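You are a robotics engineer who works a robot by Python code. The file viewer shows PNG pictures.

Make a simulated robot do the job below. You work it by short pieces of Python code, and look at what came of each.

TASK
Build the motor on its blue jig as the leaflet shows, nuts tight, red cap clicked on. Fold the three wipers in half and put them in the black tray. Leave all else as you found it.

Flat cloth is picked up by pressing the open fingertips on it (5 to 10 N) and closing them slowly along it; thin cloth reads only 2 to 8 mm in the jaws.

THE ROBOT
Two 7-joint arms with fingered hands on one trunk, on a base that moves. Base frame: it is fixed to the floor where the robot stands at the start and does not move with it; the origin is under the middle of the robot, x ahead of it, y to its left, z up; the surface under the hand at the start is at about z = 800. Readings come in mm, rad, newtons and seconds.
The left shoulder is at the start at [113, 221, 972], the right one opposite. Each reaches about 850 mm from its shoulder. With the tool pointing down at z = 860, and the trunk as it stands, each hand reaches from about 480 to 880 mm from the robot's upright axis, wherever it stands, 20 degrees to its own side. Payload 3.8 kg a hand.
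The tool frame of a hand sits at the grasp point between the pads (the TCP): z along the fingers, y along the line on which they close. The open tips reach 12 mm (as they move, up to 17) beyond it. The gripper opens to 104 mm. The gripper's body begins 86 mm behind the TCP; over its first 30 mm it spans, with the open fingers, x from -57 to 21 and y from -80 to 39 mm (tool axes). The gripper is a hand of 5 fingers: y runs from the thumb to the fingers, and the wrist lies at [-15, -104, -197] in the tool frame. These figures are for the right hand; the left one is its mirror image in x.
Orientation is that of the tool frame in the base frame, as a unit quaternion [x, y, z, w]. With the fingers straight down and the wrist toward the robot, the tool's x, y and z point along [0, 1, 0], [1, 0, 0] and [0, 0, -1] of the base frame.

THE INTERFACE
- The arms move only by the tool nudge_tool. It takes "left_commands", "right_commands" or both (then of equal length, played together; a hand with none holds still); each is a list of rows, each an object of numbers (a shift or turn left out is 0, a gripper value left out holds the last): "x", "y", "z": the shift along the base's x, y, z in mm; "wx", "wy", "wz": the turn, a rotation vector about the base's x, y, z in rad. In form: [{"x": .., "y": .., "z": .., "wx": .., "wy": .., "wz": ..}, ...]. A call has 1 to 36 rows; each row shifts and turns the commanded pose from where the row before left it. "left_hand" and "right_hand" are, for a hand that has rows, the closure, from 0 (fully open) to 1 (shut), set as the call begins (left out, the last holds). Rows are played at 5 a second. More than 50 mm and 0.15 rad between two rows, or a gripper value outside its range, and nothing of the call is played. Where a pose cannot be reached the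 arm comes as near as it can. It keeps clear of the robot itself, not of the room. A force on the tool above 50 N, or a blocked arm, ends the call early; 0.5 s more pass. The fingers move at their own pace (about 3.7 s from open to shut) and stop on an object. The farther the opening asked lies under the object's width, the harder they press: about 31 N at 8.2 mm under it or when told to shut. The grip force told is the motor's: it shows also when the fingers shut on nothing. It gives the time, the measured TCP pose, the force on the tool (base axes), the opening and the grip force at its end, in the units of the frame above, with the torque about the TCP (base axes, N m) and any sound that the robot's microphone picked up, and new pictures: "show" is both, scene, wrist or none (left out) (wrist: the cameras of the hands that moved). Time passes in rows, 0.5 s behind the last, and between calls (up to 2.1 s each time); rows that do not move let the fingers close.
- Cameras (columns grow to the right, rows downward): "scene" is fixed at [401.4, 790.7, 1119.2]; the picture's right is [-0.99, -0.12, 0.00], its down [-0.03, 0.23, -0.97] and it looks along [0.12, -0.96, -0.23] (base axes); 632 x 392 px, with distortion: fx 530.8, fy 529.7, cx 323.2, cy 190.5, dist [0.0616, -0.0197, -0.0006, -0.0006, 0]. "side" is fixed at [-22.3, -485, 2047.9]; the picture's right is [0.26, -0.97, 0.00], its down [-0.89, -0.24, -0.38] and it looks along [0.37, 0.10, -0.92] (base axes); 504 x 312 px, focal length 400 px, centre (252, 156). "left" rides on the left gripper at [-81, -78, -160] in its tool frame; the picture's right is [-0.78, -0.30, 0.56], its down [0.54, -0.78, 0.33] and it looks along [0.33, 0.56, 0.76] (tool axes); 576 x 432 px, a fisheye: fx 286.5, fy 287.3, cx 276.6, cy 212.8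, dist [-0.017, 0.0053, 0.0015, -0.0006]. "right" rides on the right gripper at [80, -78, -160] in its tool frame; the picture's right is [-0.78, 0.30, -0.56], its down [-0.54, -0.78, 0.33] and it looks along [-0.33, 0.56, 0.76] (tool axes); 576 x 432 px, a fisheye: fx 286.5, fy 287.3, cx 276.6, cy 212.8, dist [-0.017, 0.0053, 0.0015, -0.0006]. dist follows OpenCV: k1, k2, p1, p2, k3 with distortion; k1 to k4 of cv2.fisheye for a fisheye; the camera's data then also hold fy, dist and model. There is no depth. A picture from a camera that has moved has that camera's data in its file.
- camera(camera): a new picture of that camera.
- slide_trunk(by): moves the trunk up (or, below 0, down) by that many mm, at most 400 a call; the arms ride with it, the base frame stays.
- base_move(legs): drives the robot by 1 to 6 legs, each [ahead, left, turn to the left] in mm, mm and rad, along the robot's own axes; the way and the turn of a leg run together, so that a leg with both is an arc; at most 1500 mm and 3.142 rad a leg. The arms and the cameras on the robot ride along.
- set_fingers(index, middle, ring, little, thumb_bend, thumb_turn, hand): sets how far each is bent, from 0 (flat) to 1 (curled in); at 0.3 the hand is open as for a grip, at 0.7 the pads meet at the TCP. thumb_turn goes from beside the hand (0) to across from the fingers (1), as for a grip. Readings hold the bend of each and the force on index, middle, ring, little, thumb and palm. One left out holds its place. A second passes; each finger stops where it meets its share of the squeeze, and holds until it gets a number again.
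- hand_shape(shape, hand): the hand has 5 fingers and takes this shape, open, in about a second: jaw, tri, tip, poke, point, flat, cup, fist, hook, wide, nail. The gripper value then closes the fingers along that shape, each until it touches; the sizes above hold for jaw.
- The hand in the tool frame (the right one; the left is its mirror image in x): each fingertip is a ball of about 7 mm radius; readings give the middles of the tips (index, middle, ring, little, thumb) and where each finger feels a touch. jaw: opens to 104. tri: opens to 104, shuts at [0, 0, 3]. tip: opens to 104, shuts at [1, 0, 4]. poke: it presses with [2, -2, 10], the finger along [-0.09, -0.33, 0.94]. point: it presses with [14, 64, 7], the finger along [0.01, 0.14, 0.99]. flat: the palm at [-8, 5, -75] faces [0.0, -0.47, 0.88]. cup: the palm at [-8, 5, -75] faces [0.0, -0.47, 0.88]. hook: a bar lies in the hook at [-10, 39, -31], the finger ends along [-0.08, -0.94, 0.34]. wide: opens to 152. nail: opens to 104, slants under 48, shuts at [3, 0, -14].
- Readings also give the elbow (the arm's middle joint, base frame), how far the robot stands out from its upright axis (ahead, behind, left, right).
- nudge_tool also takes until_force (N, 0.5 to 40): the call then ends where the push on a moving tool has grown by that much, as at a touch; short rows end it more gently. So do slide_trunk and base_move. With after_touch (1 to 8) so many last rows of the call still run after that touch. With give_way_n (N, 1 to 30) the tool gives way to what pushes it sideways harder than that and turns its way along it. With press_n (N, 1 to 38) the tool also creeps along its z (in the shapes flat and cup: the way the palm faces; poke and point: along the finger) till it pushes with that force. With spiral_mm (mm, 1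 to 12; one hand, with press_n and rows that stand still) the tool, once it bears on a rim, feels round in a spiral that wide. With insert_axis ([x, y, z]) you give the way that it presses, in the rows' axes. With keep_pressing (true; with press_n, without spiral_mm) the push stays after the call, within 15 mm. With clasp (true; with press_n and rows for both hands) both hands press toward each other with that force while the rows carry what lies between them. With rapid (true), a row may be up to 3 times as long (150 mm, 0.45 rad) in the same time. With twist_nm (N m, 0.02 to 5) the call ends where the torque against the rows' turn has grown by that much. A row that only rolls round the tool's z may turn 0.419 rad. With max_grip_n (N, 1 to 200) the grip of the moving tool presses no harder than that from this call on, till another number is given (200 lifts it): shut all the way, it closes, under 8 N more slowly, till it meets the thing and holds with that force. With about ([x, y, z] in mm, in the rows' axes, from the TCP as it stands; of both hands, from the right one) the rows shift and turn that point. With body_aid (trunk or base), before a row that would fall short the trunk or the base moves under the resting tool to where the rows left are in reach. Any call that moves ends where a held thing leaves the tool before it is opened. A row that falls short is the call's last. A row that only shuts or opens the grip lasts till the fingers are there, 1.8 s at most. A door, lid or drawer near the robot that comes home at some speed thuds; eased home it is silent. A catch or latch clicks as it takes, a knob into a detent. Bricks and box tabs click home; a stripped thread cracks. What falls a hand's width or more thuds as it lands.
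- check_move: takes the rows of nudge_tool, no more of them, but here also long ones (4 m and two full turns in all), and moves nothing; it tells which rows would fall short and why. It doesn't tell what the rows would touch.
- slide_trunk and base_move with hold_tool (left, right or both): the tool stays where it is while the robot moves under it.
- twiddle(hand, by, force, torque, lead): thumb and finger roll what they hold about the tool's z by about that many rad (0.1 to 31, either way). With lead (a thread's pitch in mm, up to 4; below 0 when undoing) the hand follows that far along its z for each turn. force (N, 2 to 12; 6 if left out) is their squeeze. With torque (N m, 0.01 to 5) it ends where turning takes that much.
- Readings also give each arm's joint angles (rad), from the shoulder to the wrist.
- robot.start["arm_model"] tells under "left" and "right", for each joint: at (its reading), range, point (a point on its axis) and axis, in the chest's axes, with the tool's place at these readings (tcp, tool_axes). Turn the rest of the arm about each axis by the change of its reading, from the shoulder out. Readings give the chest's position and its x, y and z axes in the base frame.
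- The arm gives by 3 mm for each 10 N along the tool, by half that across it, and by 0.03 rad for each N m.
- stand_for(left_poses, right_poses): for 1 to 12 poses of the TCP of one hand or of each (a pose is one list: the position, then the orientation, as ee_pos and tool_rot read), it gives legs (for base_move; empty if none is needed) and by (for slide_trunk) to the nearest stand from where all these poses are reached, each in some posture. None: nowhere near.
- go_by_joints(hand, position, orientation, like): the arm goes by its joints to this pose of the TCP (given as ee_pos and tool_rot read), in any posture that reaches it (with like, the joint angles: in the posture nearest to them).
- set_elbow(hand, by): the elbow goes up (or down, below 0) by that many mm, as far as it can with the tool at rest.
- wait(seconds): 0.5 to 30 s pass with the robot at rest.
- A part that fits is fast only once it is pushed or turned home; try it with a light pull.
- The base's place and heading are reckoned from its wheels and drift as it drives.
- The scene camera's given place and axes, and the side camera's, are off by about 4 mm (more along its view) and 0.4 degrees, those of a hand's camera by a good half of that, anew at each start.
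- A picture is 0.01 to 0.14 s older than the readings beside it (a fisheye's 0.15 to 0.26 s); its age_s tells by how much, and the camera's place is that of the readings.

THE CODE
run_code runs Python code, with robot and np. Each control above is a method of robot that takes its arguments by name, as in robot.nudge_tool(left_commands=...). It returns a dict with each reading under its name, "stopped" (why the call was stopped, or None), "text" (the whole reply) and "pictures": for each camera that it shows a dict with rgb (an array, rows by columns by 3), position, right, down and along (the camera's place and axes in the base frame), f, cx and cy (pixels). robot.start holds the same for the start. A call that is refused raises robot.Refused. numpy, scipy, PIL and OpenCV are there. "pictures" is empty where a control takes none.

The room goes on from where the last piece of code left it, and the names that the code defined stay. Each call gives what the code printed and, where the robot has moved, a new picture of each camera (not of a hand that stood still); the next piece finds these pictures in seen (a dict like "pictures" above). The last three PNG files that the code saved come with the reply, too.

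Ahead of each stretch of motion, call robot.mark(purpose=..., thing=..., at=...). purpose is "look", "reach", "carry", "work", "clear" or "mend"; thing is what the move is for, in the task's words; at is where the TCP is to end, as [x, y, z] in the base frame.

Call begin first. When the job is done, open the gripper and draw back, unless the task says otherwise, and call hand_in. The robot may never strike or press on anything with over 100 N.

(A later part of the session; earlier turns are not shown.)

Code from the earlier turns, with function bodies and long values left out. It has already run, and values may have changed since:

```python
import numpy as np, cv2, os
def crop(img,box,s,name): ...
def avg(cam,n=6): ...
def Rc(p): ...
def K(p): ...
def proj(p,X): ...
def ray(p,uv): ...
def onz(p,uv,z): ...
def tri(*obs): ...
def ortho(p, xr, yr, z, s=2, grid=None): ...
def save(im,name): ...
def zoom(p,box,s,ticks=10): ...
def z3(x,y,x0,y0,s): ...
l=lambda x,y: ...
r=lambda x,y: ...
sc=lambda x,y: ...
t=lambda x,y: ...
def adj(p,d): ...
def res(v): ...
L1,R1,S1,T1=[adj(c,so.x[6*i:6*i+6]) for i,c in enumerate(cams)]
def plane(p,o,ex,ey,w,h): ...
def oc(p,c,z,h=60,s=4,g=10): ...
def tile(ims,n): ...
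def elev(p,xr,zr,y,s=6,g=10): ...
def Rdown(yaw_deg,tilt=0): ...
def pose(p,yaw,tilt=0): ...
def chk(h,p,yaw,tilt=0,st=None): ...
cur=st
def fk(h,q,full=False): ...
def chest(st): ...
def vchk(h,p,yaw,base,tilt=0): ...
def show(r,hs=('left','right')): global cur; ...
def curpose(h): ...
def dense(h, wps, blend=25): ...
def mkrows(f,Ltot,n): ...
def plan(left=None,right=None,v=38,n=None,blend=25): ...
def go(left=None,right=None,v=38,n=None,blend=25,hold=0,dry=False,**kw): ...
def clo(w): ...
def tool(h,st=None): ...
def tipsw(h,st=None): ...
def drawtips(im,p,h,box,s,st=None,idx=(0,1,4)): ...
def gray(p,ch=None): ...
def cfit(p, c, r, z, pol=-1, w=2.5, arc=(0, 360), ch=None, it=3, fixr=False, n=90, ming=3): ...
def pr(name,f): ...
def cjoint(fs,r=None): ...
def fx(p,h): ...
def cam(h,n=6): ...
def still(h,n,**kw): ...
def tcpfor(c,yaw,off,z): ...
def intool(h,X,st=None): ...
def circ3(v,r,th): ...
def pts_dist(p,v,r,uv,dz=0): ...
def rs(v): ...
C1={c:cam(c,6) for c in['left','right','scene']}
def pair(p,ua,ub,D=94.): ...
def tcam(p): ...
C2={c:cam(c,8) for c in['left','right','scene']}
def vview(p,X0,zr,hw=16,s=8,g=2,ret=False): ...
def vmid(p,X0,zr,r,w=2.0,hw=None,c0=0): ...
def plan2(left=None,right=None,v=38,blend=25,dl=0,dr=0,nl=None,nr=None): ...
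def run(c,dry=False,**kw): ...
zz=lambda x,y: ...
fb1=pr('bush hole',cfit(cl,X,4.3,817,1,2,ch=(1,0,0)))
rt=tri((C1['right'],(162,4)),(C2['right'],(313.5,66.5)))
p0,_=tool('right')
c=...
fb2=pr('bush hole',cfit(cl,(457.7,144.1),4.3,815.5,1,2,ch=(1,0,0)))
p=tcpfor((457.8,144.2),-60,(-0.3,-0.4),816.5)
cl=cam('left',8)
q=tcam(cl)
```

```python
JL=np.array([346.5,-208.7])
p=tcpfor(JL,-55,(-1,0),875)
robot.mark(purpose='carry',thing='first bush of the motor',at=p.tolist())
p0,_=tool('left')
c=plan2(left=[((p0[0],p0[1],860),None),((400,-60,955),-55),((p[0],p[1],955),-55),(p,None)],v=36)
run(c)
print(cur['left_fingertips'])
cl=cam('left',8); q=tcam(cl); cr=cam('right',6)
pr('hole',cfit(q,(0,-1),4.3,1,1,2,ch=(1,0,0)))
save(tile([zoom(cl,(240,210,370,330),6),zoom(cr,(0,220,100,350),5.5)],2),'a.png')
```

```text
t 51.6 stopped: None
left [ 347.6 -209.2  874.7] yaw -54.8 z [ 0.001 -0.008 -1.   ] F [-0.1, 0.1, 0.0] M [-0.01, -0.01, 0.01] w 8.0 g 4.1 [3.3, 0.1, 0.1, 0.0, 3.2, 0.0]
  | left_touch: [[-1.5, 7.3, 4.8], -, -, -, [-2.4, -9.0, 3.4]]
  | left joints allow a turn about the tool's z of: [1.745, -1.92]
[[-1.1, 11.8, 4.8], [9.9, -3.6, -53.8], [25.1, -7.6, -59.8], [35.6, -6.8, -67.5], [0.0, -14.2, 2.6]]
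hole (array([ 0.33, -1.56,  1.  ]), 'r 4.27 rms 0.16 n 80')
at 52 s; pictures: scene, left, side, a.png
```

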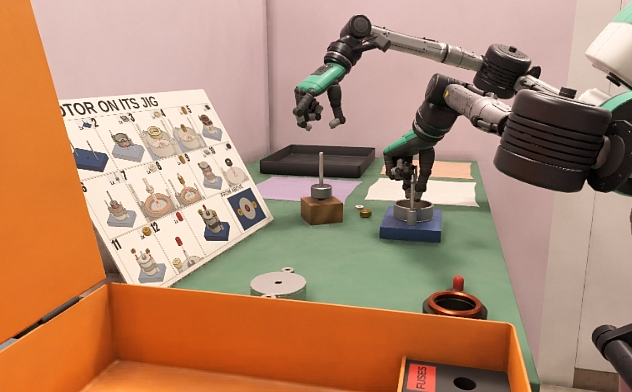

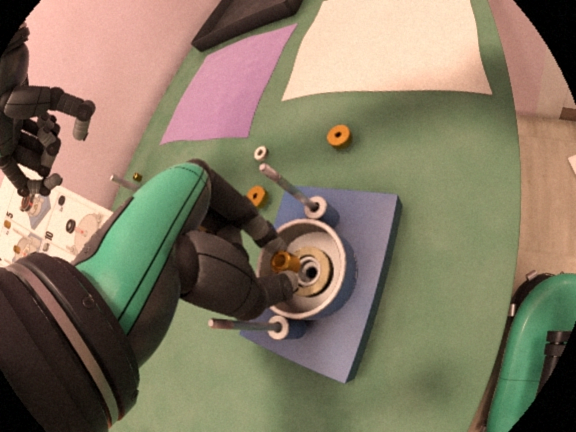

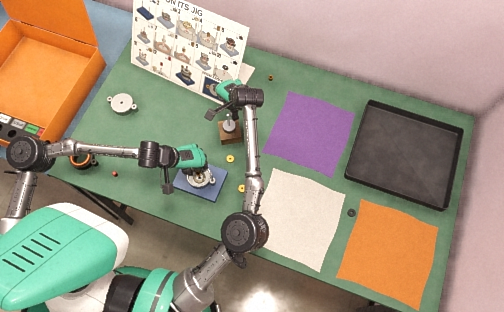

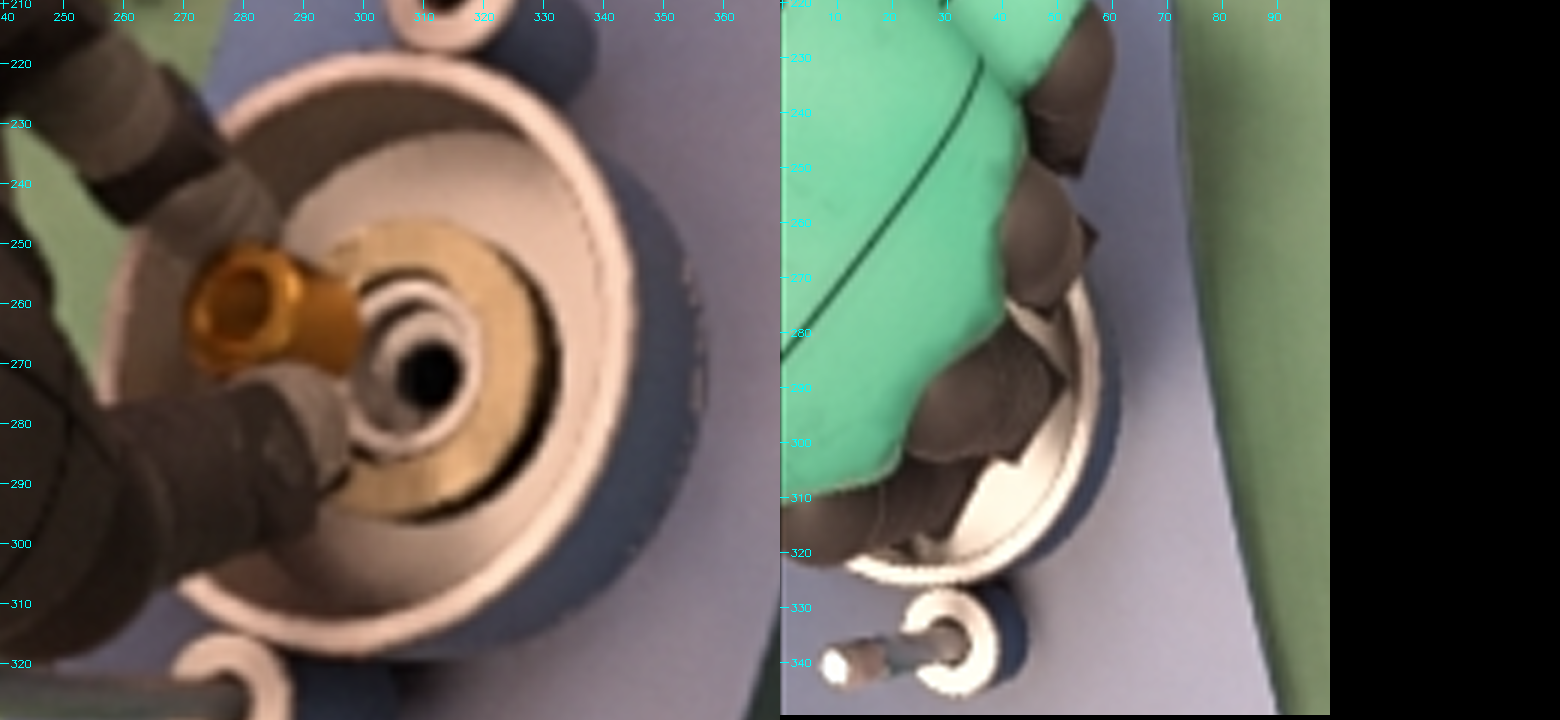

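```python
ea=pr('earR',cfit(cl,onz(cl,(315.5,208),852),9,852,-1,3,arc=(120,330))); eb=pr('earL',cfit(cl,onz(cl,(278,327),852),9,852,-1,3,arc=(60,300)))
print(pair(cl,eb['px'],ea['px']))
pr('rim',cfit(cl,JL,37.5,852,-1,2.5,arc=(140,330))); pr('rim in',cfit(cl,JL,34.3,852,1,1.5,arc=(140,330)))
pr('boss in',cfit(cl,JL,8.8,836,1,2,arc=(100,320))); pr('boss out',cfit(cl,JL,11.2,836,-1,1.2,arc=(200,330)))
pr('b bottom',cfit(q,(0,-1.5),7.8,-13.3,-1,2,arc=(180,270),ch=(1,0,-1),fixr=True)); pr('b top',cfit(q,(0,-1.5),7.8,1,-1,1.5,arc=(-30,130),ch=(1,0,-1),fixr=True))
save(tile([zoom(cl,(195,150,330,345),4.5),oc(q,(0,0),-13.3,20,14,5),oc(cl,JL,836,20,14,5)],3),'a.png')
```

```text
earR (array([ 341.51, -257.28,  852.  ]), 'r 9.30 rms 0.17 n 79')
earL (array([ 352.27, -163.01,  852.  ]), 'r 8.97 rms 0.16 n 90')
(array([ 351.15, -163.25,  853.71]), array([ 340.49, -256.64,  853.71]), array([ 345.82, -209.95,  853.71]), -6.51)
rim (array([ 347.1, -210.5,  852. ]), 'r 38.01 rms 0.18 n 78')
rim in (array([ 346.94, -210.09,  852.  ]), 'r 34.84 rms 0.20 n 82')
boss in (array([ 346.79, -210.17,  836.  ]), 'r 8.87 rms 0.18 n 55')
boss out (array([ 346.97, -210.45,  836.  ]), 'r 11.30 rms 0.16 n 87')
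b bottom (array([  0.03,  -1.31, -13.3 ]), 'r 7.80 rms 0.13 n 74')
b top (array([-1.3 , -1.63,  1.  ]), 'r 7.80 rms 0.21 n 74')
at 52 s; pictures: a.png
```

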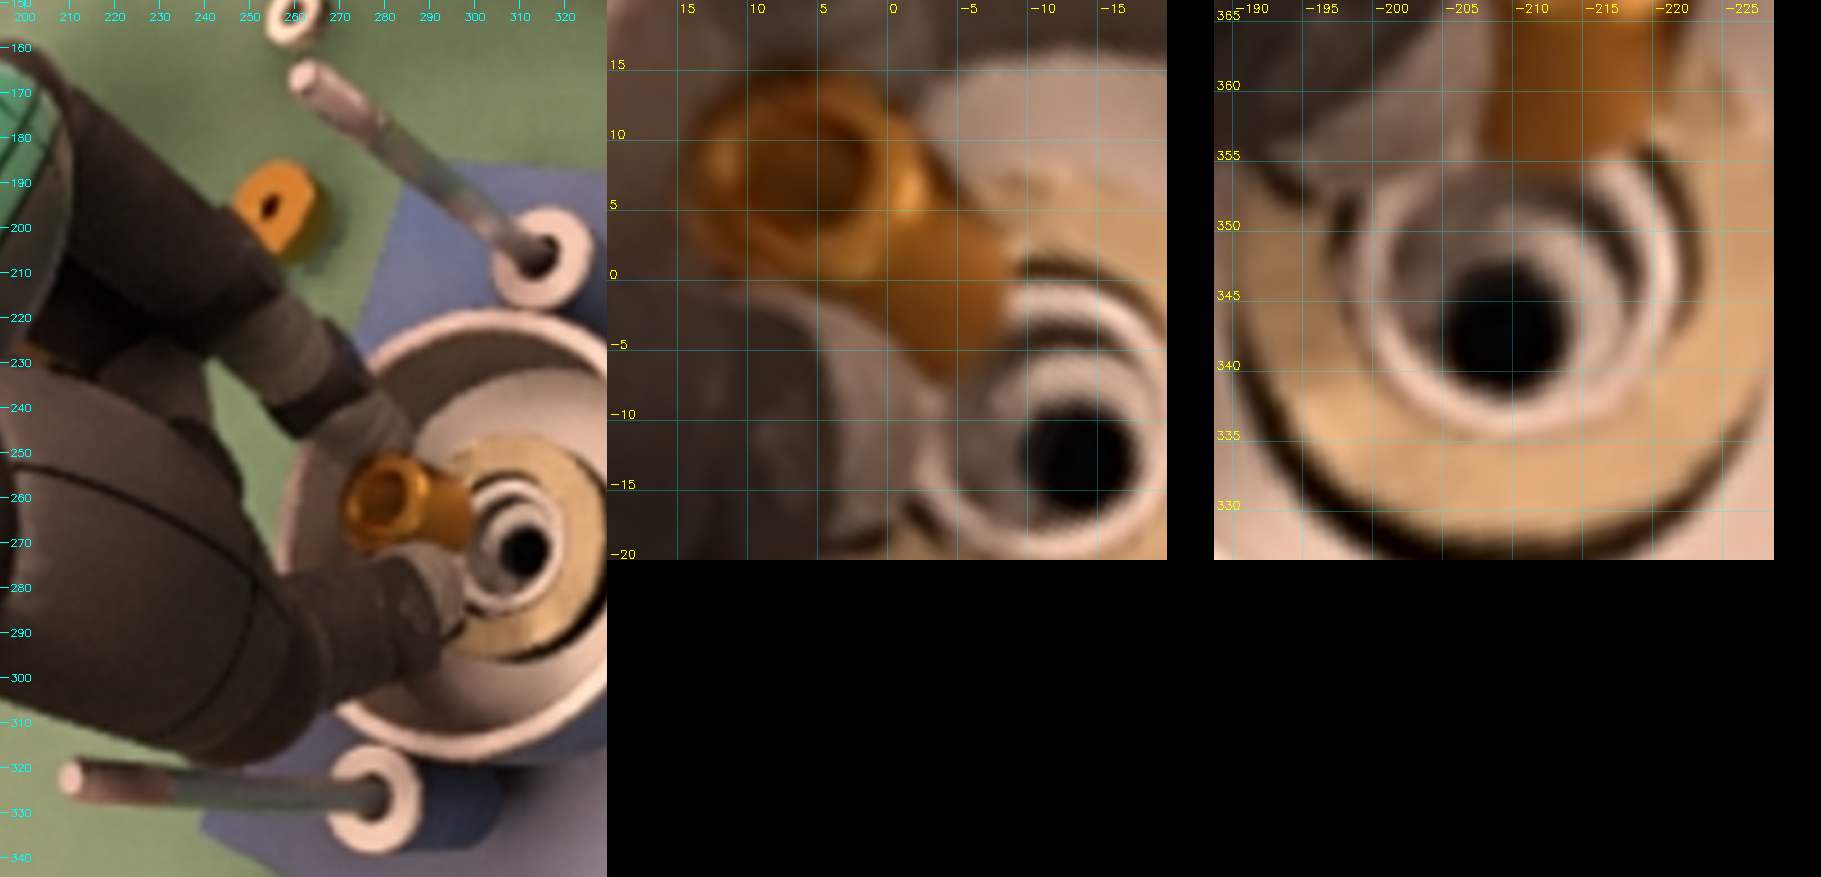

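```python
JL=np.array([345.8,-210.1])
def inworld(h,v): p,Rm=tool(h); return p+Rm@np.array(v,float)
b=inworld('left',(-1.4,0.1,13.3)); d=JL-b[:2]; print(b,d)
robot.mark(purpose='carry',thing='first bush of the motor',at=[346.5,-209.5,849])
rows=[dict(x=d[0]/2,y=d[1]/2,z=-4),dict(x=d[0]/2,y=d[1]/2,z=-5),dict(z=-5),dict(z=-4),dict(z=-2.5)]
show(robot.nudge_tool(left_commands=rows,until_force=2.5),['left'])
cl=cam('left',8); q=tcam(cl)
b=inworld('left',(-1.4,0.1,13.3)); print(b)
ea=pr('earR',cfit(cl,(340.5,-256.6),9,854,-1,3,arc=(120,330))); eb=pr('earL',cfit(cl,(351.1,-163.2),9,854,-1,3,arc=(60,300)))
print(pair(cl,eb['px'],ea['px']))
pr('rim',cfit(cl,JL,37.5,854,-1,2.5,arc=(140,330))); pr('rim in',cfit(cl,JL,34.3,854,1,1.5,arc=(140,330)))
save(tile([zoom(cl,(240,210,350,320),6),oc(cl,JL,838,20,16,5)],2),'a.png')
```

```text
[ 346.51990134 -210.1975456   861.40720911] [-0.71990134  0.0975456 ]
t 52.9 stopped: None
left [ 347.1 -209.2  854.3] yaw -54.8 z [ 0.001 -0.008 -1.   ] F [-0.2, -0.1, 0.2] M [0.0, -0.01, 0.02] w 8.0 g 3.0 [3.7, 0.1, 0.0, 0.1, 3.3, 0.0]
  | left_touch: [[-2.4, 8.0, 5.7], -, -, -, [-2.6, -9.3, 3.1]]
  | left joints allow a turn about the tool's z of: [1.745, -1.92]
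[ 346.01990134 -210.1975456   841.00720911]
earR (array([ 340.01, -255.72,  854.  ]), 'r 9.21 rms 0.15 n 83')
earL (array([ 350.05, -163.77,  854.  ]), 'r 8.56 rms 0.18 n 81')
(array([ 351.9 , -163.36,  851.45]), array([ 341.69, -256.81,  851.45]), array([ 346.79, -210.09,  851.45]), -6.23)
rim (array([ 345.27, -209.9 ,  854.  ]), 'r 37.20 rms 0.20 n 75')
rim in (array([ 344.97, -209.92,  854.  ]), 'r 33.91 rms 0.16 n 74')
at 53 s; pictures: scene, left, side, a.png
```

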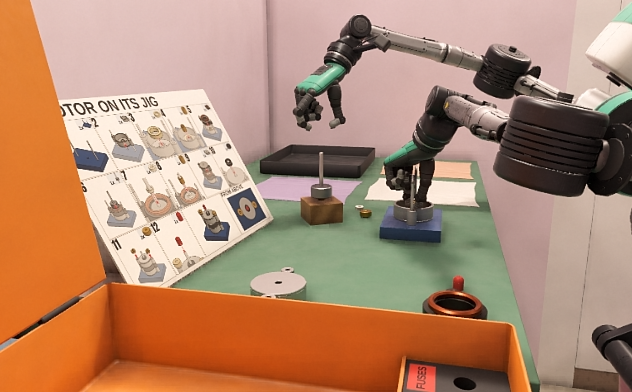

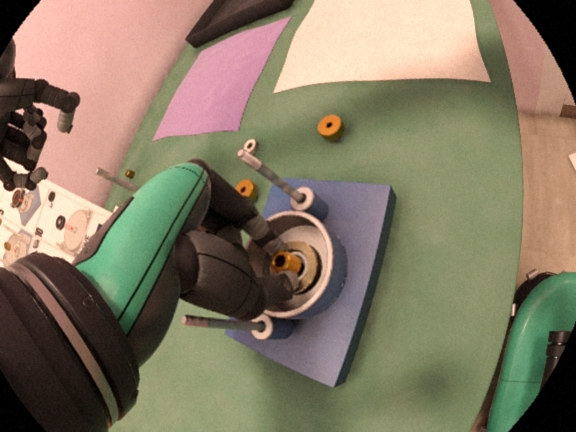

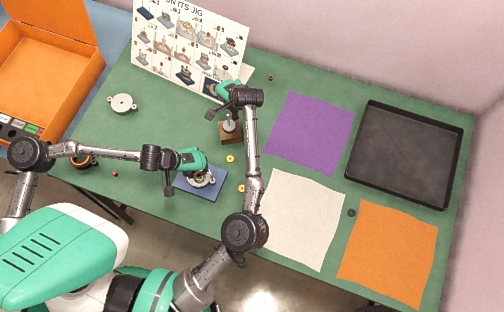

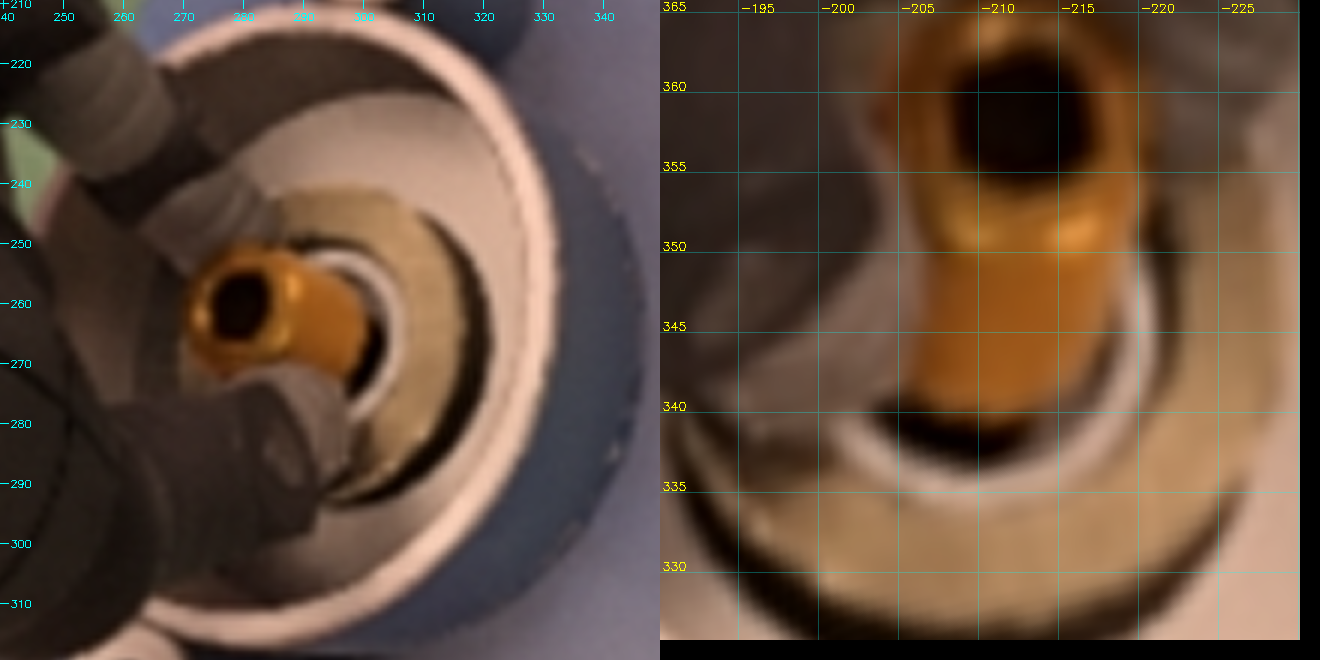

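```python
show(robot.nudge_tool(left_commands=[dict(x=0.2,y=0.1,z=-2)]+[dict(z=-1.5)]*6,until_force=3),['left'])
cl=cam('left',8)
save(tile([zoom(cl,(240,210,350,320),6),oc(cl,JL,836.5,20,16,5)],2),'a.png')
```

```text
t 53.9 stopped: stopped in row 3 (left hand): the force on the tool changed by as much as was asked; the commanded pose now lies on the row's line, as far along as the tool got
left [ 347.4 -209.4  853.8] yaw -54.8 z [ 0.001 -0.008 -1.   ] F [-0.1, 0.0, 0.3] M [-0.03, -0.02, 0.02] w 7.6 g 4.6 [5.6, 0.1, 0.0, 0.0, 5.1, 0.0]
  | left_touch: [[-2.4, 6.9, 4.0], -, -, -, [-2.0, -9.8, 3.0]]
  | left joints allow a turn about the tool's z of: [1.745, -1.92]
  | stopped in row 3 (left hand): the force on the tool changed by as much as was asked; the commanded pose now lies on the row's line, as far along as the tool got
at 54 s; pictures: scene, side, a.png
```

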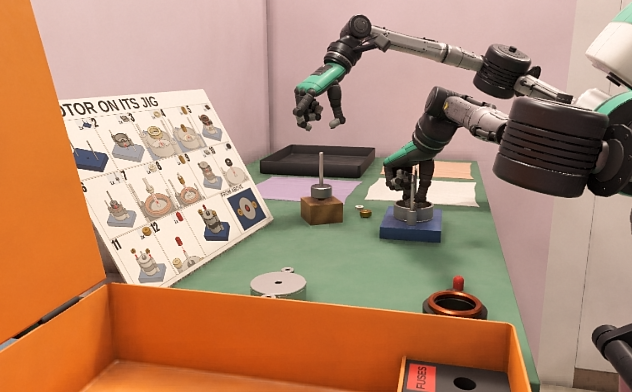

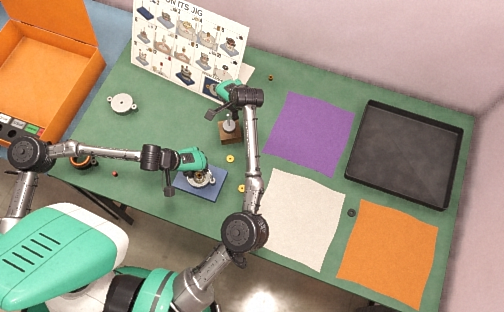

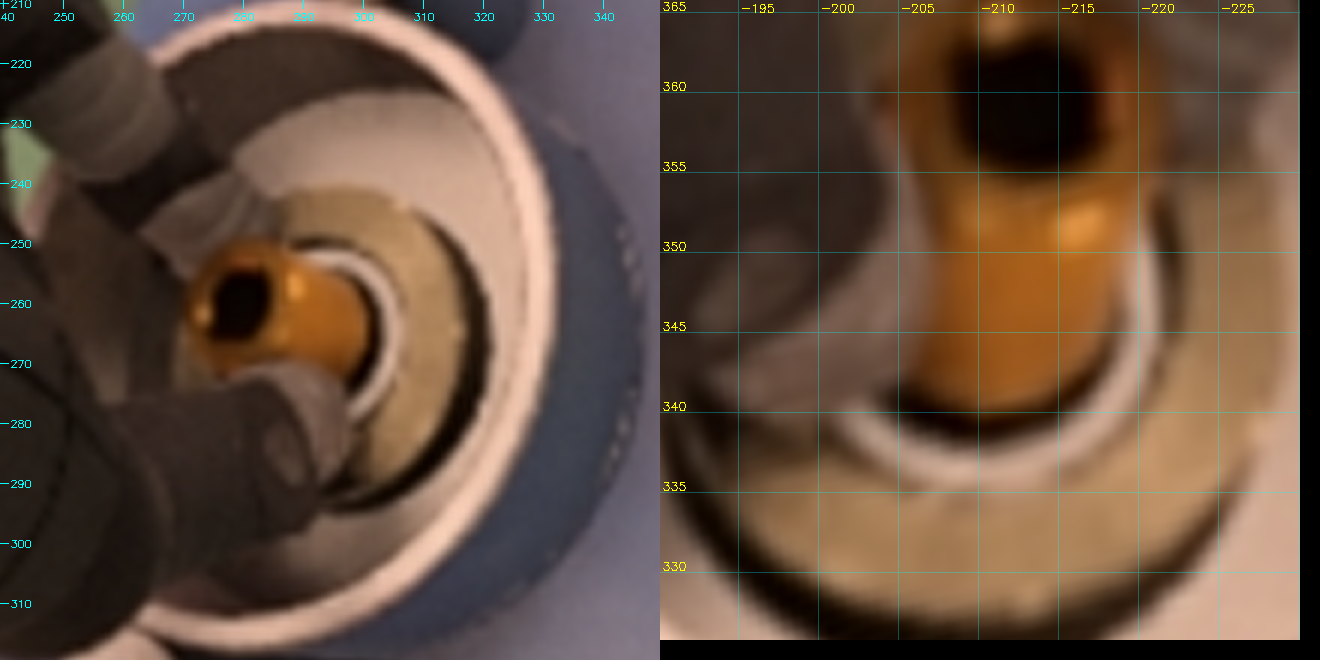

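```python
robot.mark(purpose='work',thing='first bush of the motor',at=[347.4,-209.4,848])
still('left',6,press_n=3)
print(cur['left_fingertips'])
cl=cam('left',8)
save(tile([zoom(cl,(240,210,350,320),6),oc(cl,JL,837.5,20,16,5)],2),'a.png')
```

```text
t 55.5 stopped: None
left [ 346.9 -209.5  853. ] yaw -54.8 z [ 0.001 -0.01  -1.   ] F [0.8, 0.0, 3.3] M [-0.06, -0.03, 0.03] w 8.6 g 7.0 [10.5, 0.1, 0.0, 0.0, 7.0, 0.0]
  | left_mean force: [0.07, -0.2, 2.35]
  | left_touch: [[-1.8, 8.6, 6.7], -, -, -, [-2.0, -8.3, 3.7]]
  | right_mean force: [-0.12, 0.2, -0.01]
  | left joints allow a turn about the tool's z of: [1.745, -1.92]
[[-0.5, 11.1, 3.9], [8.1, -2.6, -57.8], [25.2, -4.2, -64.8], [36.6, -5.6, -69.9], [0.0, -14.2, 2.6]]
at 56 s; pictures: scene, side, a.png
```

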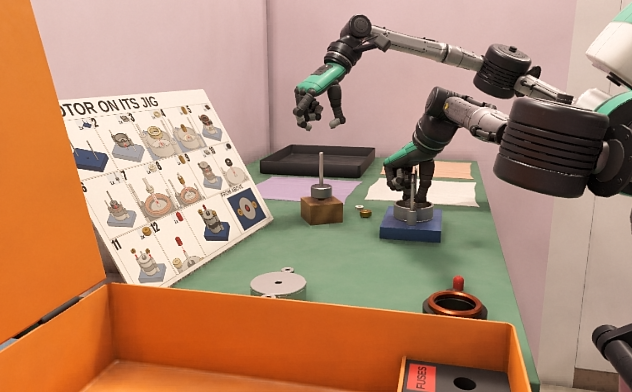

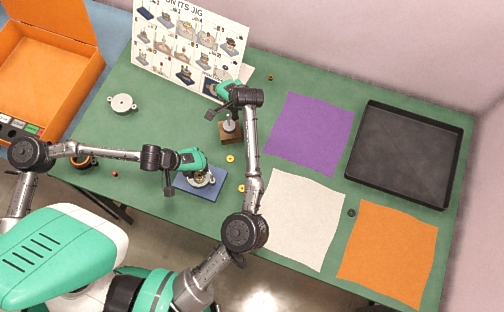

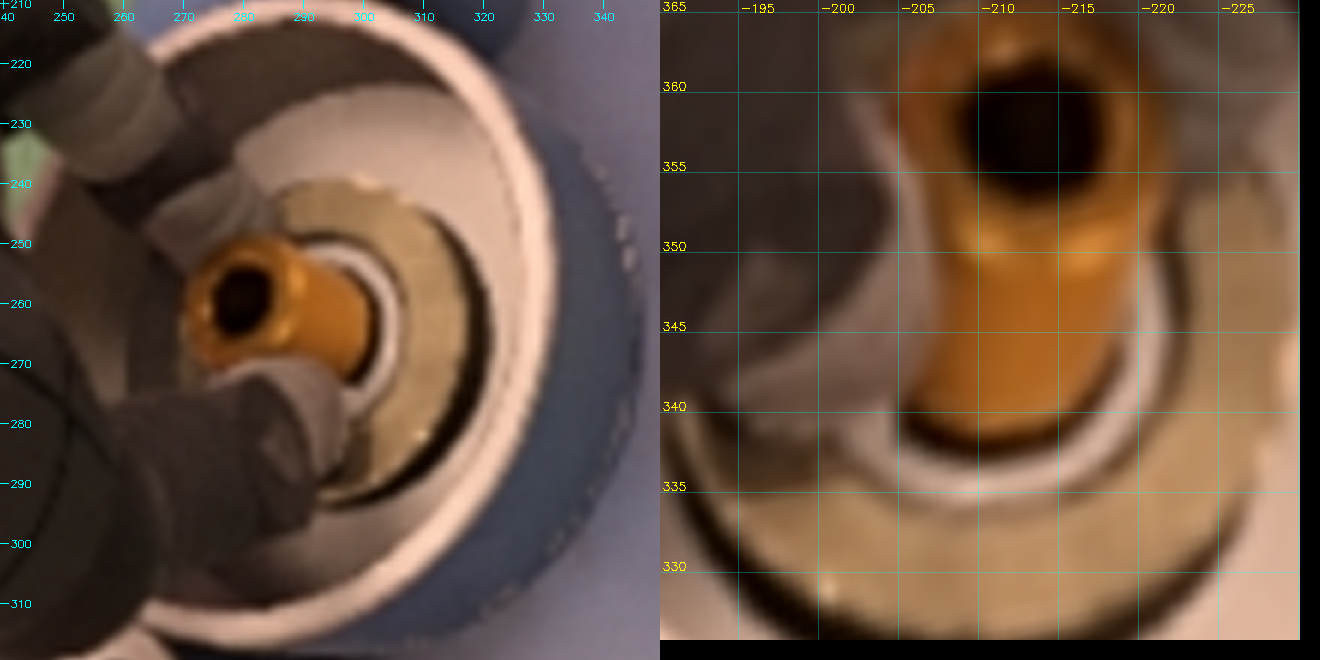

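```python
robot.mark(purpose='clear',thing='first bush of the motor',at=[347,-209.5,856])
show(robot.nudge_tool(left_commands=[dict(z=0.6),dict(z=0.3),dict(z=0.3),dict(z=0.5),dict(z=1)],left_hand=clo(25)),['left'])
cl=cam('left',8)
save(tile([zoom(cl,(240,210,350,320),6),oc(cl,JL,845,20,16,5)],2),'a.png')
```

```text
t 57.7 stopped: None
left [ 346.8 -209.   855. ] yaw -54.7 z [ 0.001 -0.008 -1.   ] F [-0.3, -0.1, 0.0] M [0.0, -0.03, 0.04] w 23.8 g 0.0 [0.0, 0.0, 0.0, 0.0, 0.1, 0.0]
  | left joints allow a turn about the tool's z of: [1.745, -1.92]
at 58 s; pictures: scene, left, side, a.png
```

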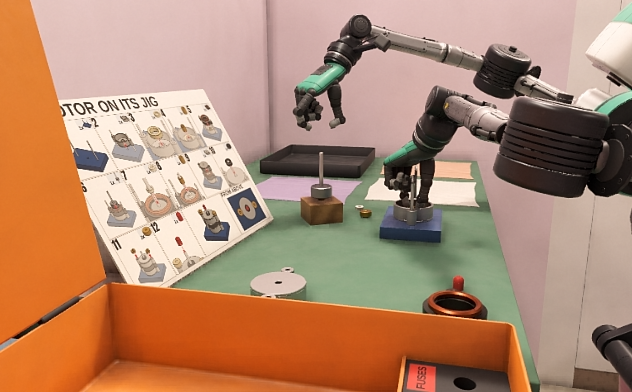

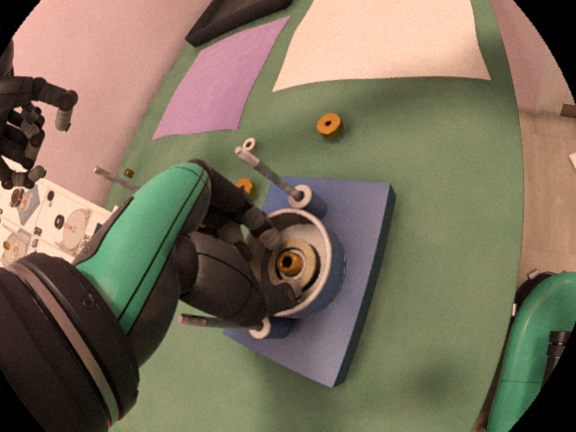

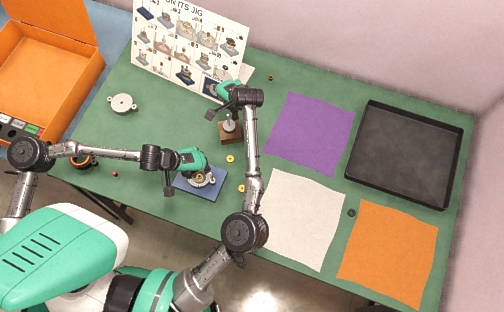

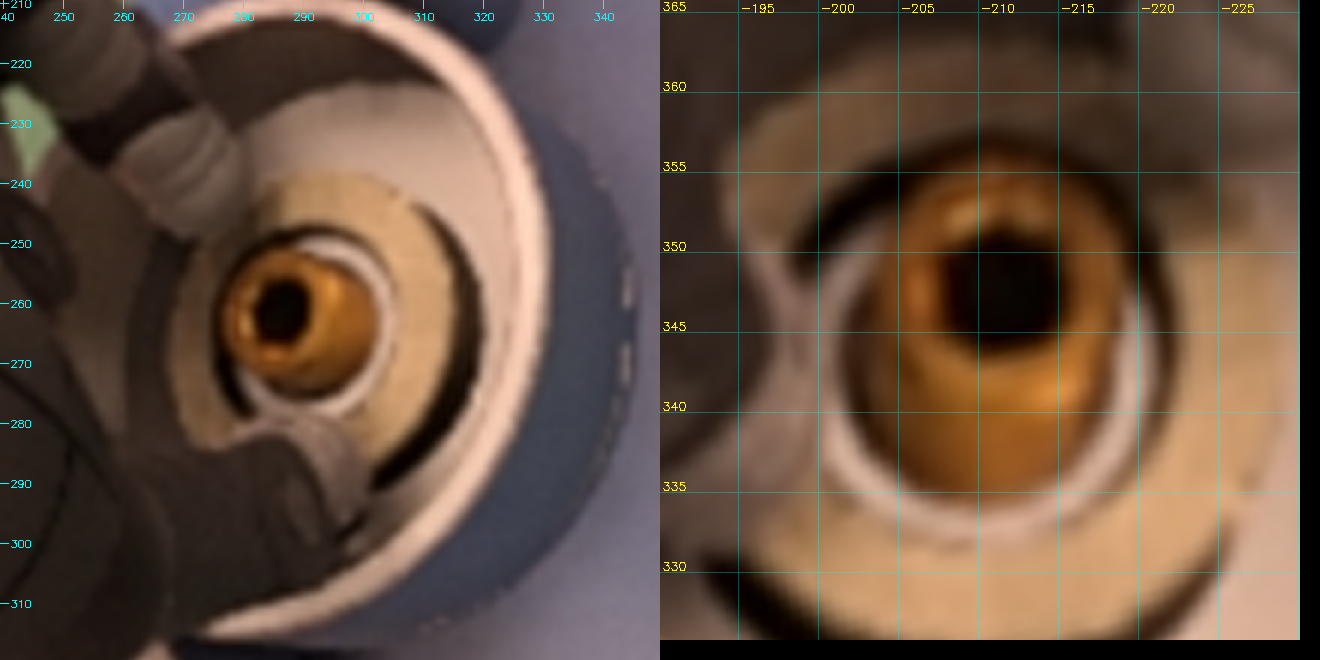

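```python
p=tcpfor((312.3,187.6),-4.9,(2.5,0.5),880)
robot.mark(purpose='reach',thing='stator of the motor',at=p.tolist())
p0,_=tool('left')
c=plan2(left=[((p0[0],p0[1],955),None),((330,-60,955),-35),((p[0],p[1],900),-4.9),(p,None)],v=38)
run(c,left_hand=clo(30) if False else clo(25))
show(robot.hand_shape(shape='jaw',hand='left'),['left'])
print(cur['left_elbow'],cur['left_joint angles'])
cl=cam('left',8)
save(tile([oc(cl,(312,185),832,62,6),zoom(cl,(240,200,400,360),4.5)],2),'a.png')
```

```text
t 62.0 stopped: None
left [311.4 185.3 879.4] yaw -5.1 z [ 0.     0.006 -1.   ] F [0.0, 0.2, 0.3] M [-0.02, 0.02, 0.0] w 23.8 g 0.1 [0.1, 0.1, 0.0, 0.0, 0.1, 0.0]
  | left joints allow a turn about the tool's z of: [3.665, -2.443]
t 62.9 stopped: None
left [311.6 185.3 879.5] yaw -5.1 z [ 0.     0.006 -1.   ] F [-0.1, 0.0, 0.3] M [-0.01, -0.02, 0.02] w 95.2 g 0.0 [0.1, 0.1, 0.1, 0.0, 0.0, 0.0]
[6.9, 455.0, 993.0] [2.244, 1.447, -1.484, 2.379, 1.384, -1.386, 0.869]
at 68 s; pictures: scene, left, side, a.png
```

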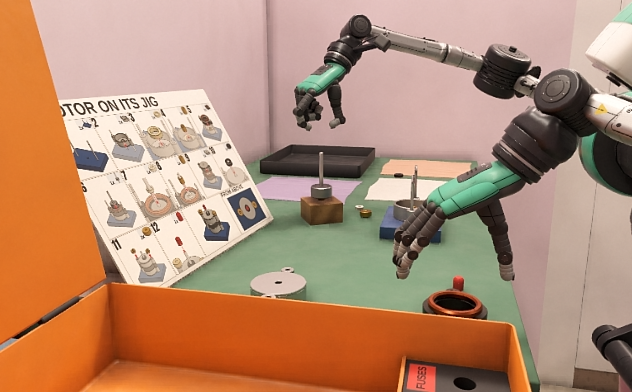

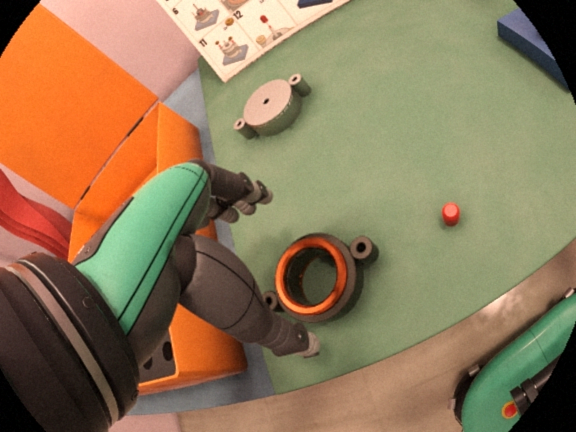

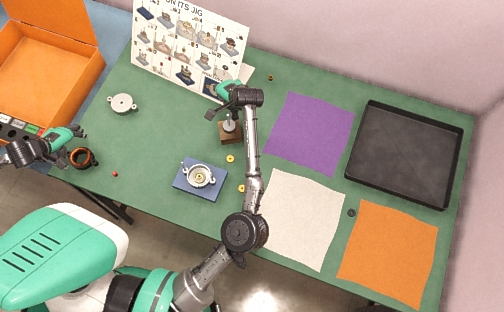

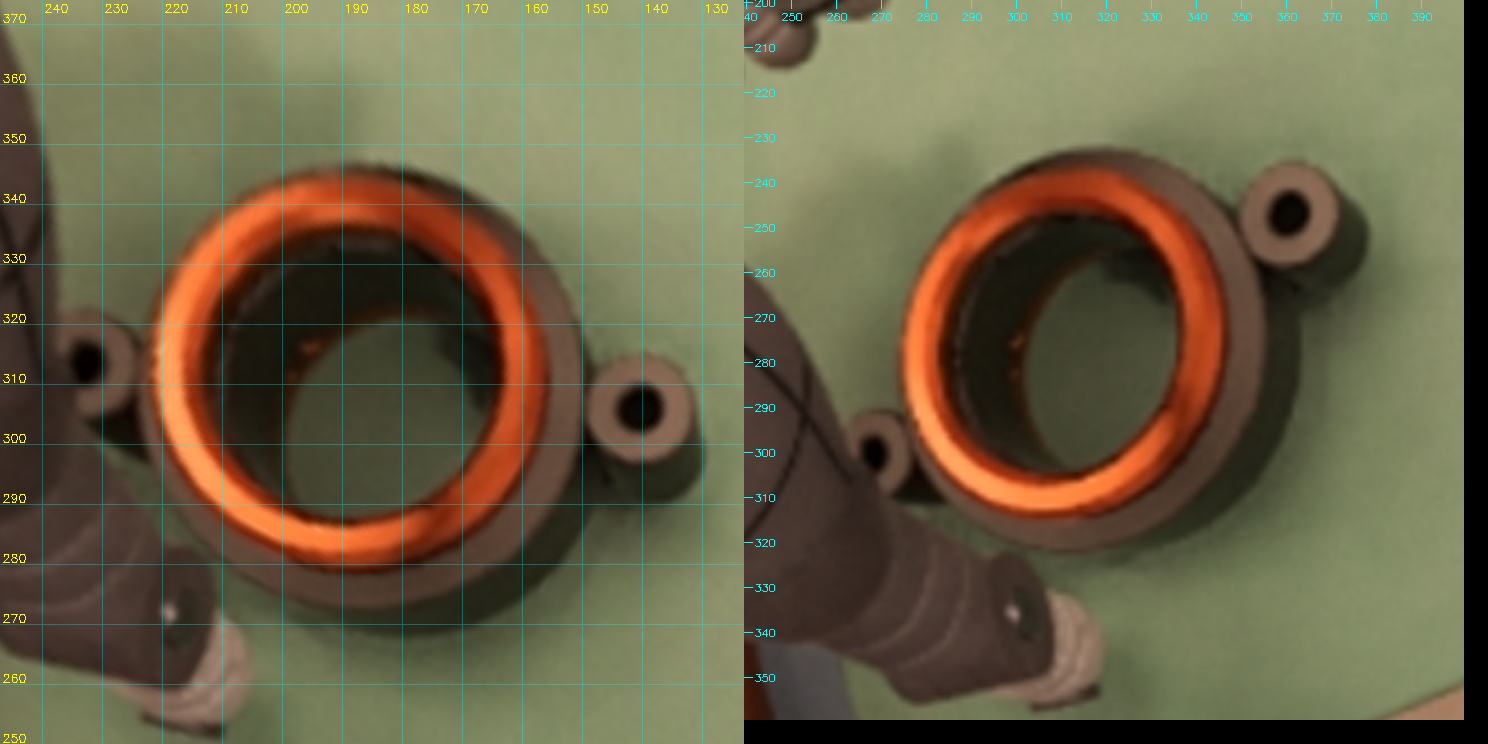

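```python
ea=pr('earR',cfit(cl,(305.7,140.3),3.9,832,1,2)); eb=pr('earL',cfit(cl,(313.7,232.5),3.9,832,1,2,ming=1))
a,b,m,yw=pair(cl,eb['px'],ea['px']); print(a,b,m,yw)
pr('core',cfit(cl,m,37.3,m[2],-1,2,arc=(130,330),ming=1))
stc,stz,sty=m[:2],m[2],yw
p=tcpfor(stc,sty,(2.5,0.8),stz-3.5); print(p)
go(left=[(p,sty)],v=18,dry=True)
```

```text
earR (array([305.83, 140.25, 832.  ]), 'r 3.92 rms 0.12 n 90')
earL (array([313.38, 232.6 , 832.  ]), 'r 3.51 rms 0.19 n 68')
[314.66 234.34 829.05] [307.   140.65 829.05] [310.83 187.5  829.05] -4.67
core (array([309.89, 187.14, 829.05]), 'r 36.47 rms 0.22 n 64')
[309.82911423 185.07343294 825.55      ]
CHECK every row is in reach
left fingertips at the last pose, as now bent (base frame): [[367.0, 174.0, 823.0], [369.0, 191.0, 822.0], [372.0, 207.0, 826.0], [370.0, 223.0, 845.0], [251.0, 190.0, 825.0]]
at 70 s; pictures: scene, side
```

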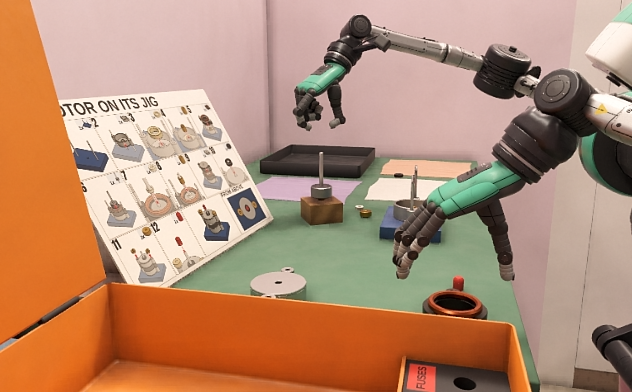

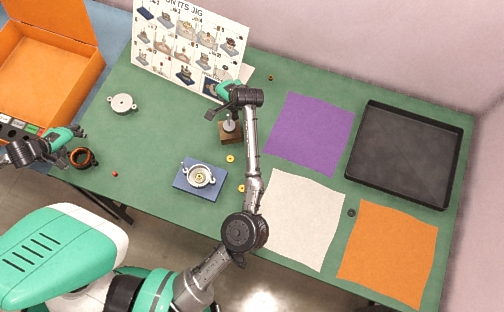

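```python
go(left=[(p+[0,0,0.5],sty)],v=20,left_hand=clo(92))
G0=cam('left',6)
still('left',6,left_hand=clo(60),max_grip_n=22)
print(cur['left_fingertips'])
G1=cam('left',6)
def statorfit(c,z=4):
    q=tcam(c)
    a=pr('hole',cfit(q,(1,-44.5),3.9,z,1,2.5)); pr('core',cfit(q,(1,2.5),36.8,z,-1,2.5,arc=(180,350),ming=1)); pr('wind',cfit(q,(1,2.5),32,z+4,-1,3,arc=(180,400),ch=(1,-1,0)))
    pr('earbot',cfit(q,(1,-44.5),9,z-20,1,2.5,arc=(120,260),fixr=True,ming=1))
statorfit(G0); statorfit(G1)
```

```text
t 74.2 stopped: None
left [310.  185.3 826.1] yaw -4.5 z [-0.001  0.004 -1.   ] F [-0.4, 0.1, 0.4] M [0.0, -0.03, 0.02] w 90.2 g 0.1 [0.1, 0.0, 0.1, 0.0, 0.0, 0.1]
  | left joints allow a turn about the tool's z of: [3.84, -2.269]
t 76.2 stopped: None
left [309.3 185.1 826.7] yaw -4.6 z [-0.001  0.004 -1.   ] F [-2.8, -0.3, 0.3] M [-0.02, 0.03, 0.0] w 71.2 g 22.2 [11.9, 4.7, 0.1, 0.0, 18.8, 0.1]
  | left_mean force: [-2.19, -0.03, 0.12]
  | left_touch: [[-4.5, 38.3, 3.9], [10.2, 38.2, 4.2], -, -, [1.3, -35.5, 3.4]]
  | right_mean force: [-0.18, 0.08, -0.27]
  | left joints allow a turn about the tool's z of: [3.84, -2.269]
[[-6.6, 41.9, 3.7], [11.1, 43.3, 4.9], [26.7, 38.0, -0.4], [41.9, 39.8, -11.9], [0.3, -40.2, 3.6]]
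hole (array([  1.15, -45.09,   4.  ]), 'r 4.05 rms 0.15 n 85')
core (array([-0.62, -0.21,  4.  ]), 'r 35.35 rms 0.20 n 69')
wind (array([2.06, 3.12, 8.  ]), 'r 32.74 rms 0.15 n 86')
earbot (array([-2.000e-02, -4.551e+01, -1.600e+01]), 'r 9.00 rms 0.13 n 64')
hole (array([  2.32, -44.77,   4.  ]), 'r 4.07 rms 0.12 n 80')
core (array([0.9 , 0.86, 4.  ]), 'r 36.06 rms 0.19 n 67')
wind (array([3.62, 3.23, 8.  ]), 'r 32.57 rms 0.17 n 82')
earbot (array([  1.01, -44.99, -16.  ]), 'r 9.00 rms 0.17 n 70')
at 76 s; pictures: scene, left, side
```

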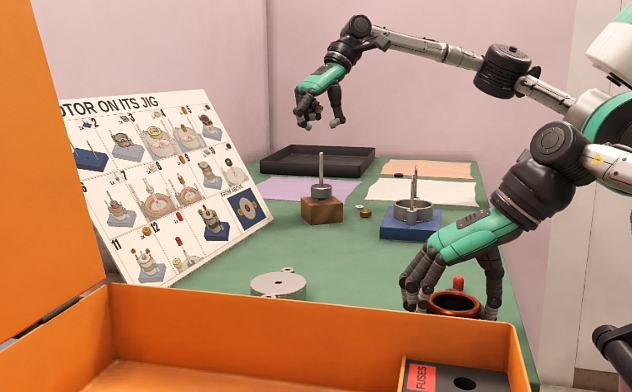

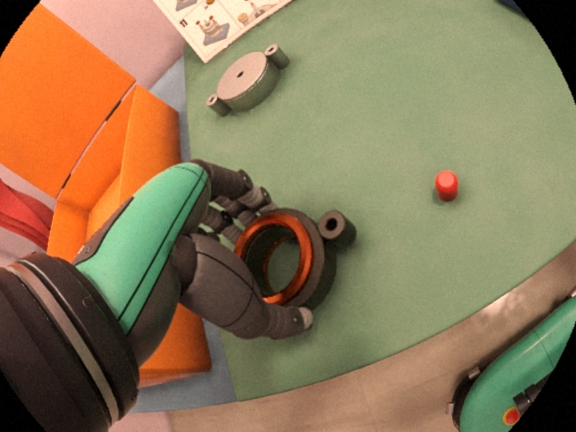

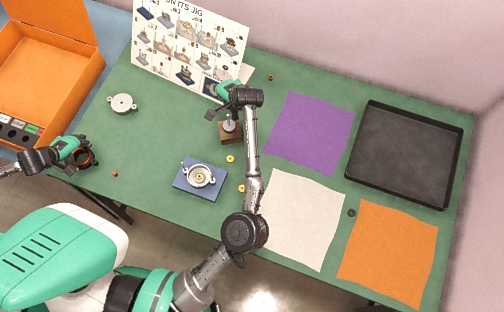

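```python
JL=np.array([346.6,-208.9])
p=tcpfor(JL,-5.5,(2.3,2.2),944)
robot.mark(purpose='carry',thing='stator of the motor',at=p.tolist())
p0,_=tool('left')
c=plan2(left=[((p0[0],p0[1],880),None),((335,-60,965),-5.5),((p[0],p[1],965),-5.5),(p,None)],v=34,blend=20)
run(c)
H={k:cam(k,8) for k in['left','right','scene']}
statorfit(H['left'])
cs=dict(S1,rgb=H['scene']['rgb'])
save(tile([zoom(H['left'],(250,190,400,330),5),zoom(H['right'],(0,220,100,370),5),zoom(cs,(380,130,450,230),7)],3),'a.png')
```

```text
t 81.4 stopped: None
left [ 345.  -210.8  944.2] yaw -5.6 z [-0.    -0.008 -1.   ] F [-0.4, 0.2, -5.7] M [-0.04, -0.08, 0.01] w 71.2 g 22.0 [12.3, 5.7, 0.1, 0.1, 17.8, 0.1]
  | left_touch: [[-5.4, 39.1, 4.1], [10.7, 38.0, 4.1], -, -, [0.9, -36.1, 3.3]]
  | left joints allow a turn about the tool's z of: [2.443, -0.698]
hole (array([  2.72, -44.48,   4.  ]), 'r 4.08 rms 0.10 n 77')
core (array([ 0.97, -0.65,  4.  ]), 'r 34.43 rms 0.21 n 66')
wind (array([3.88, 3.32, 8.  ]), 'r 32.51 rms 0.15 n 83')
earbot (array([  2.09, -44.82, -16.  ]), 'r 9.00 rms 0.15 n 87')
at 81 s; pictures: scene, left, side
```

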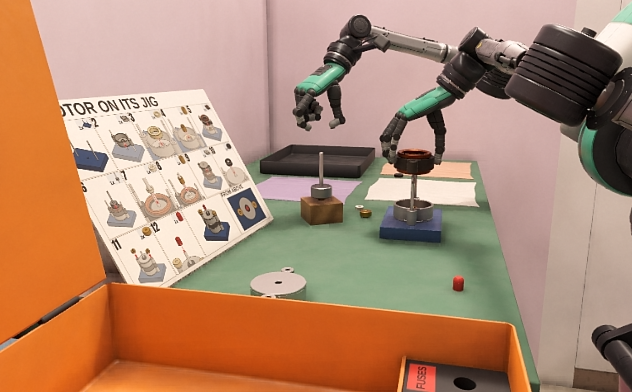

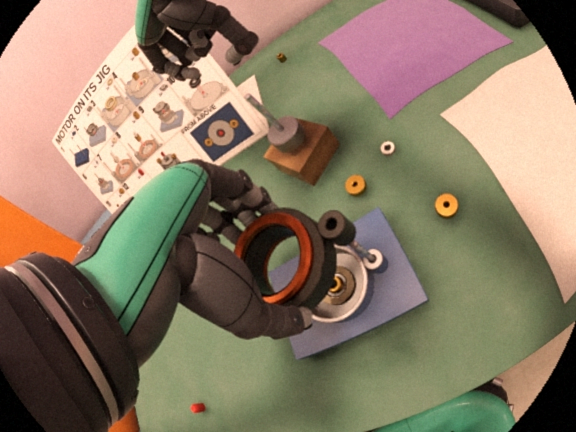

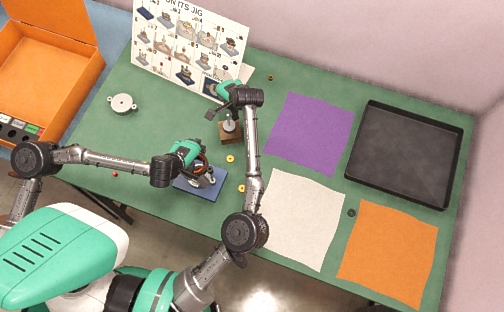

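```python
cl,cr=H['left'],H['right']
e=pr('bell earR',cfit(cl,(341.4,-255),9,851.5,-1,3,arc=(120,400)))
pr('bell rim',cfit(cl,JL,37.4,851.5,-1,3,arc=(180,290))); pr('bell rim in',cfit(cl,JL,34.3,851.5,1,2,arc=(180,290)))
print('stator ear',inworld('left',(-44.5,2.7,-4)),inworld('left',(-44.6,2.6,16)))
sR=np.array([341.4,-255.0]); sRr=onz(cr,(31,334.5),856.5); print(sRr)
ims=[vview(cl,sR,(840,975),16,6),vview(cr,sRr,(840,975),16,6),vview(cs,(352.7,-165.3),(840,975),16,6)]
save(tile(ims,3),'b.png')
save(tile([zoom(H['left'],(250,190,400,330),5),zoom(H['right'],(0,220,100,370),5),zoom(cs,(380,130,450,230),7)],3),'c.png')
```

```text
bell earR (array([ 341.29, -254.14,  851.5 ]), 'r 9.27 rms 0.12 n 78')
bell rim (array([ 346.53, -207.24,  851.5 ]), 'r 37.73 rms 0.13 n 84')
bell rim in (array([ 347.71, -205.98,  851.5 ]), 'r 36.26 rms 0.19 n 87')
stator ear [ 343.3531537  -255.31585257  948.57798664] [ 343.23561208 -255.57507442  928.57951199]
[ 344.93281147 -263.64643773  856.5       ]
at 81 s; pictures: b.png
```

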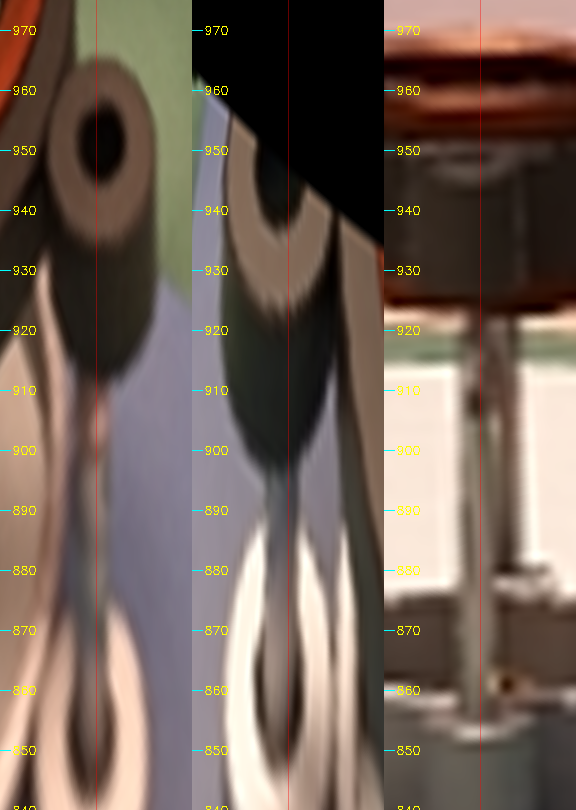

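```python
cs=dict(S1,rgb=avg('scene',16)['rgb'])
def bright(p,g=0.5,k=1.3): q=dict(p); q['rgb']=np.clip(255*k*(p['rgb']/255.)**g,0,255).astype(np.uint8); return q
save(tile([vview(bright(cs),(352.7,-165.3),(900,970),45,10)],1),'d.png')
print(vmid(cs,(352.7,-165.3),(932,945),9,c0=-1.5),vmid(cs,(352.7,-165.3),(885,905),2.8))
print(vmid(cl,sR,(930,940),9,c0=1),vmid(cl,sR,(880,905),2.8,c0=-.5),vmid(cr,sRr,(915,925),9,c0=-1.5),vmid(cr,sRr,(888,896),2.8,c0=-1))
```

```text
(np.float64(-2.41), np.float64(10.05), array([-1.  ,  0.05])) (np.float64(0.07), np.float64(3.43), array([-1.  ,  0.05]))
(np.float64(1.18), np.float64(8.88), array([ 0.31, -0.95])) (np.float64(-1.93), np.float64(3.22), array([ 0.31, -0.95])) (np.float64(-0.75), np.float64(10.43), array([0.01, 1.  ])) (np.float64(-0.99), np.float64(2.81), array([0.01, 1.  ]))
at 81 s; pictures: d.png
```

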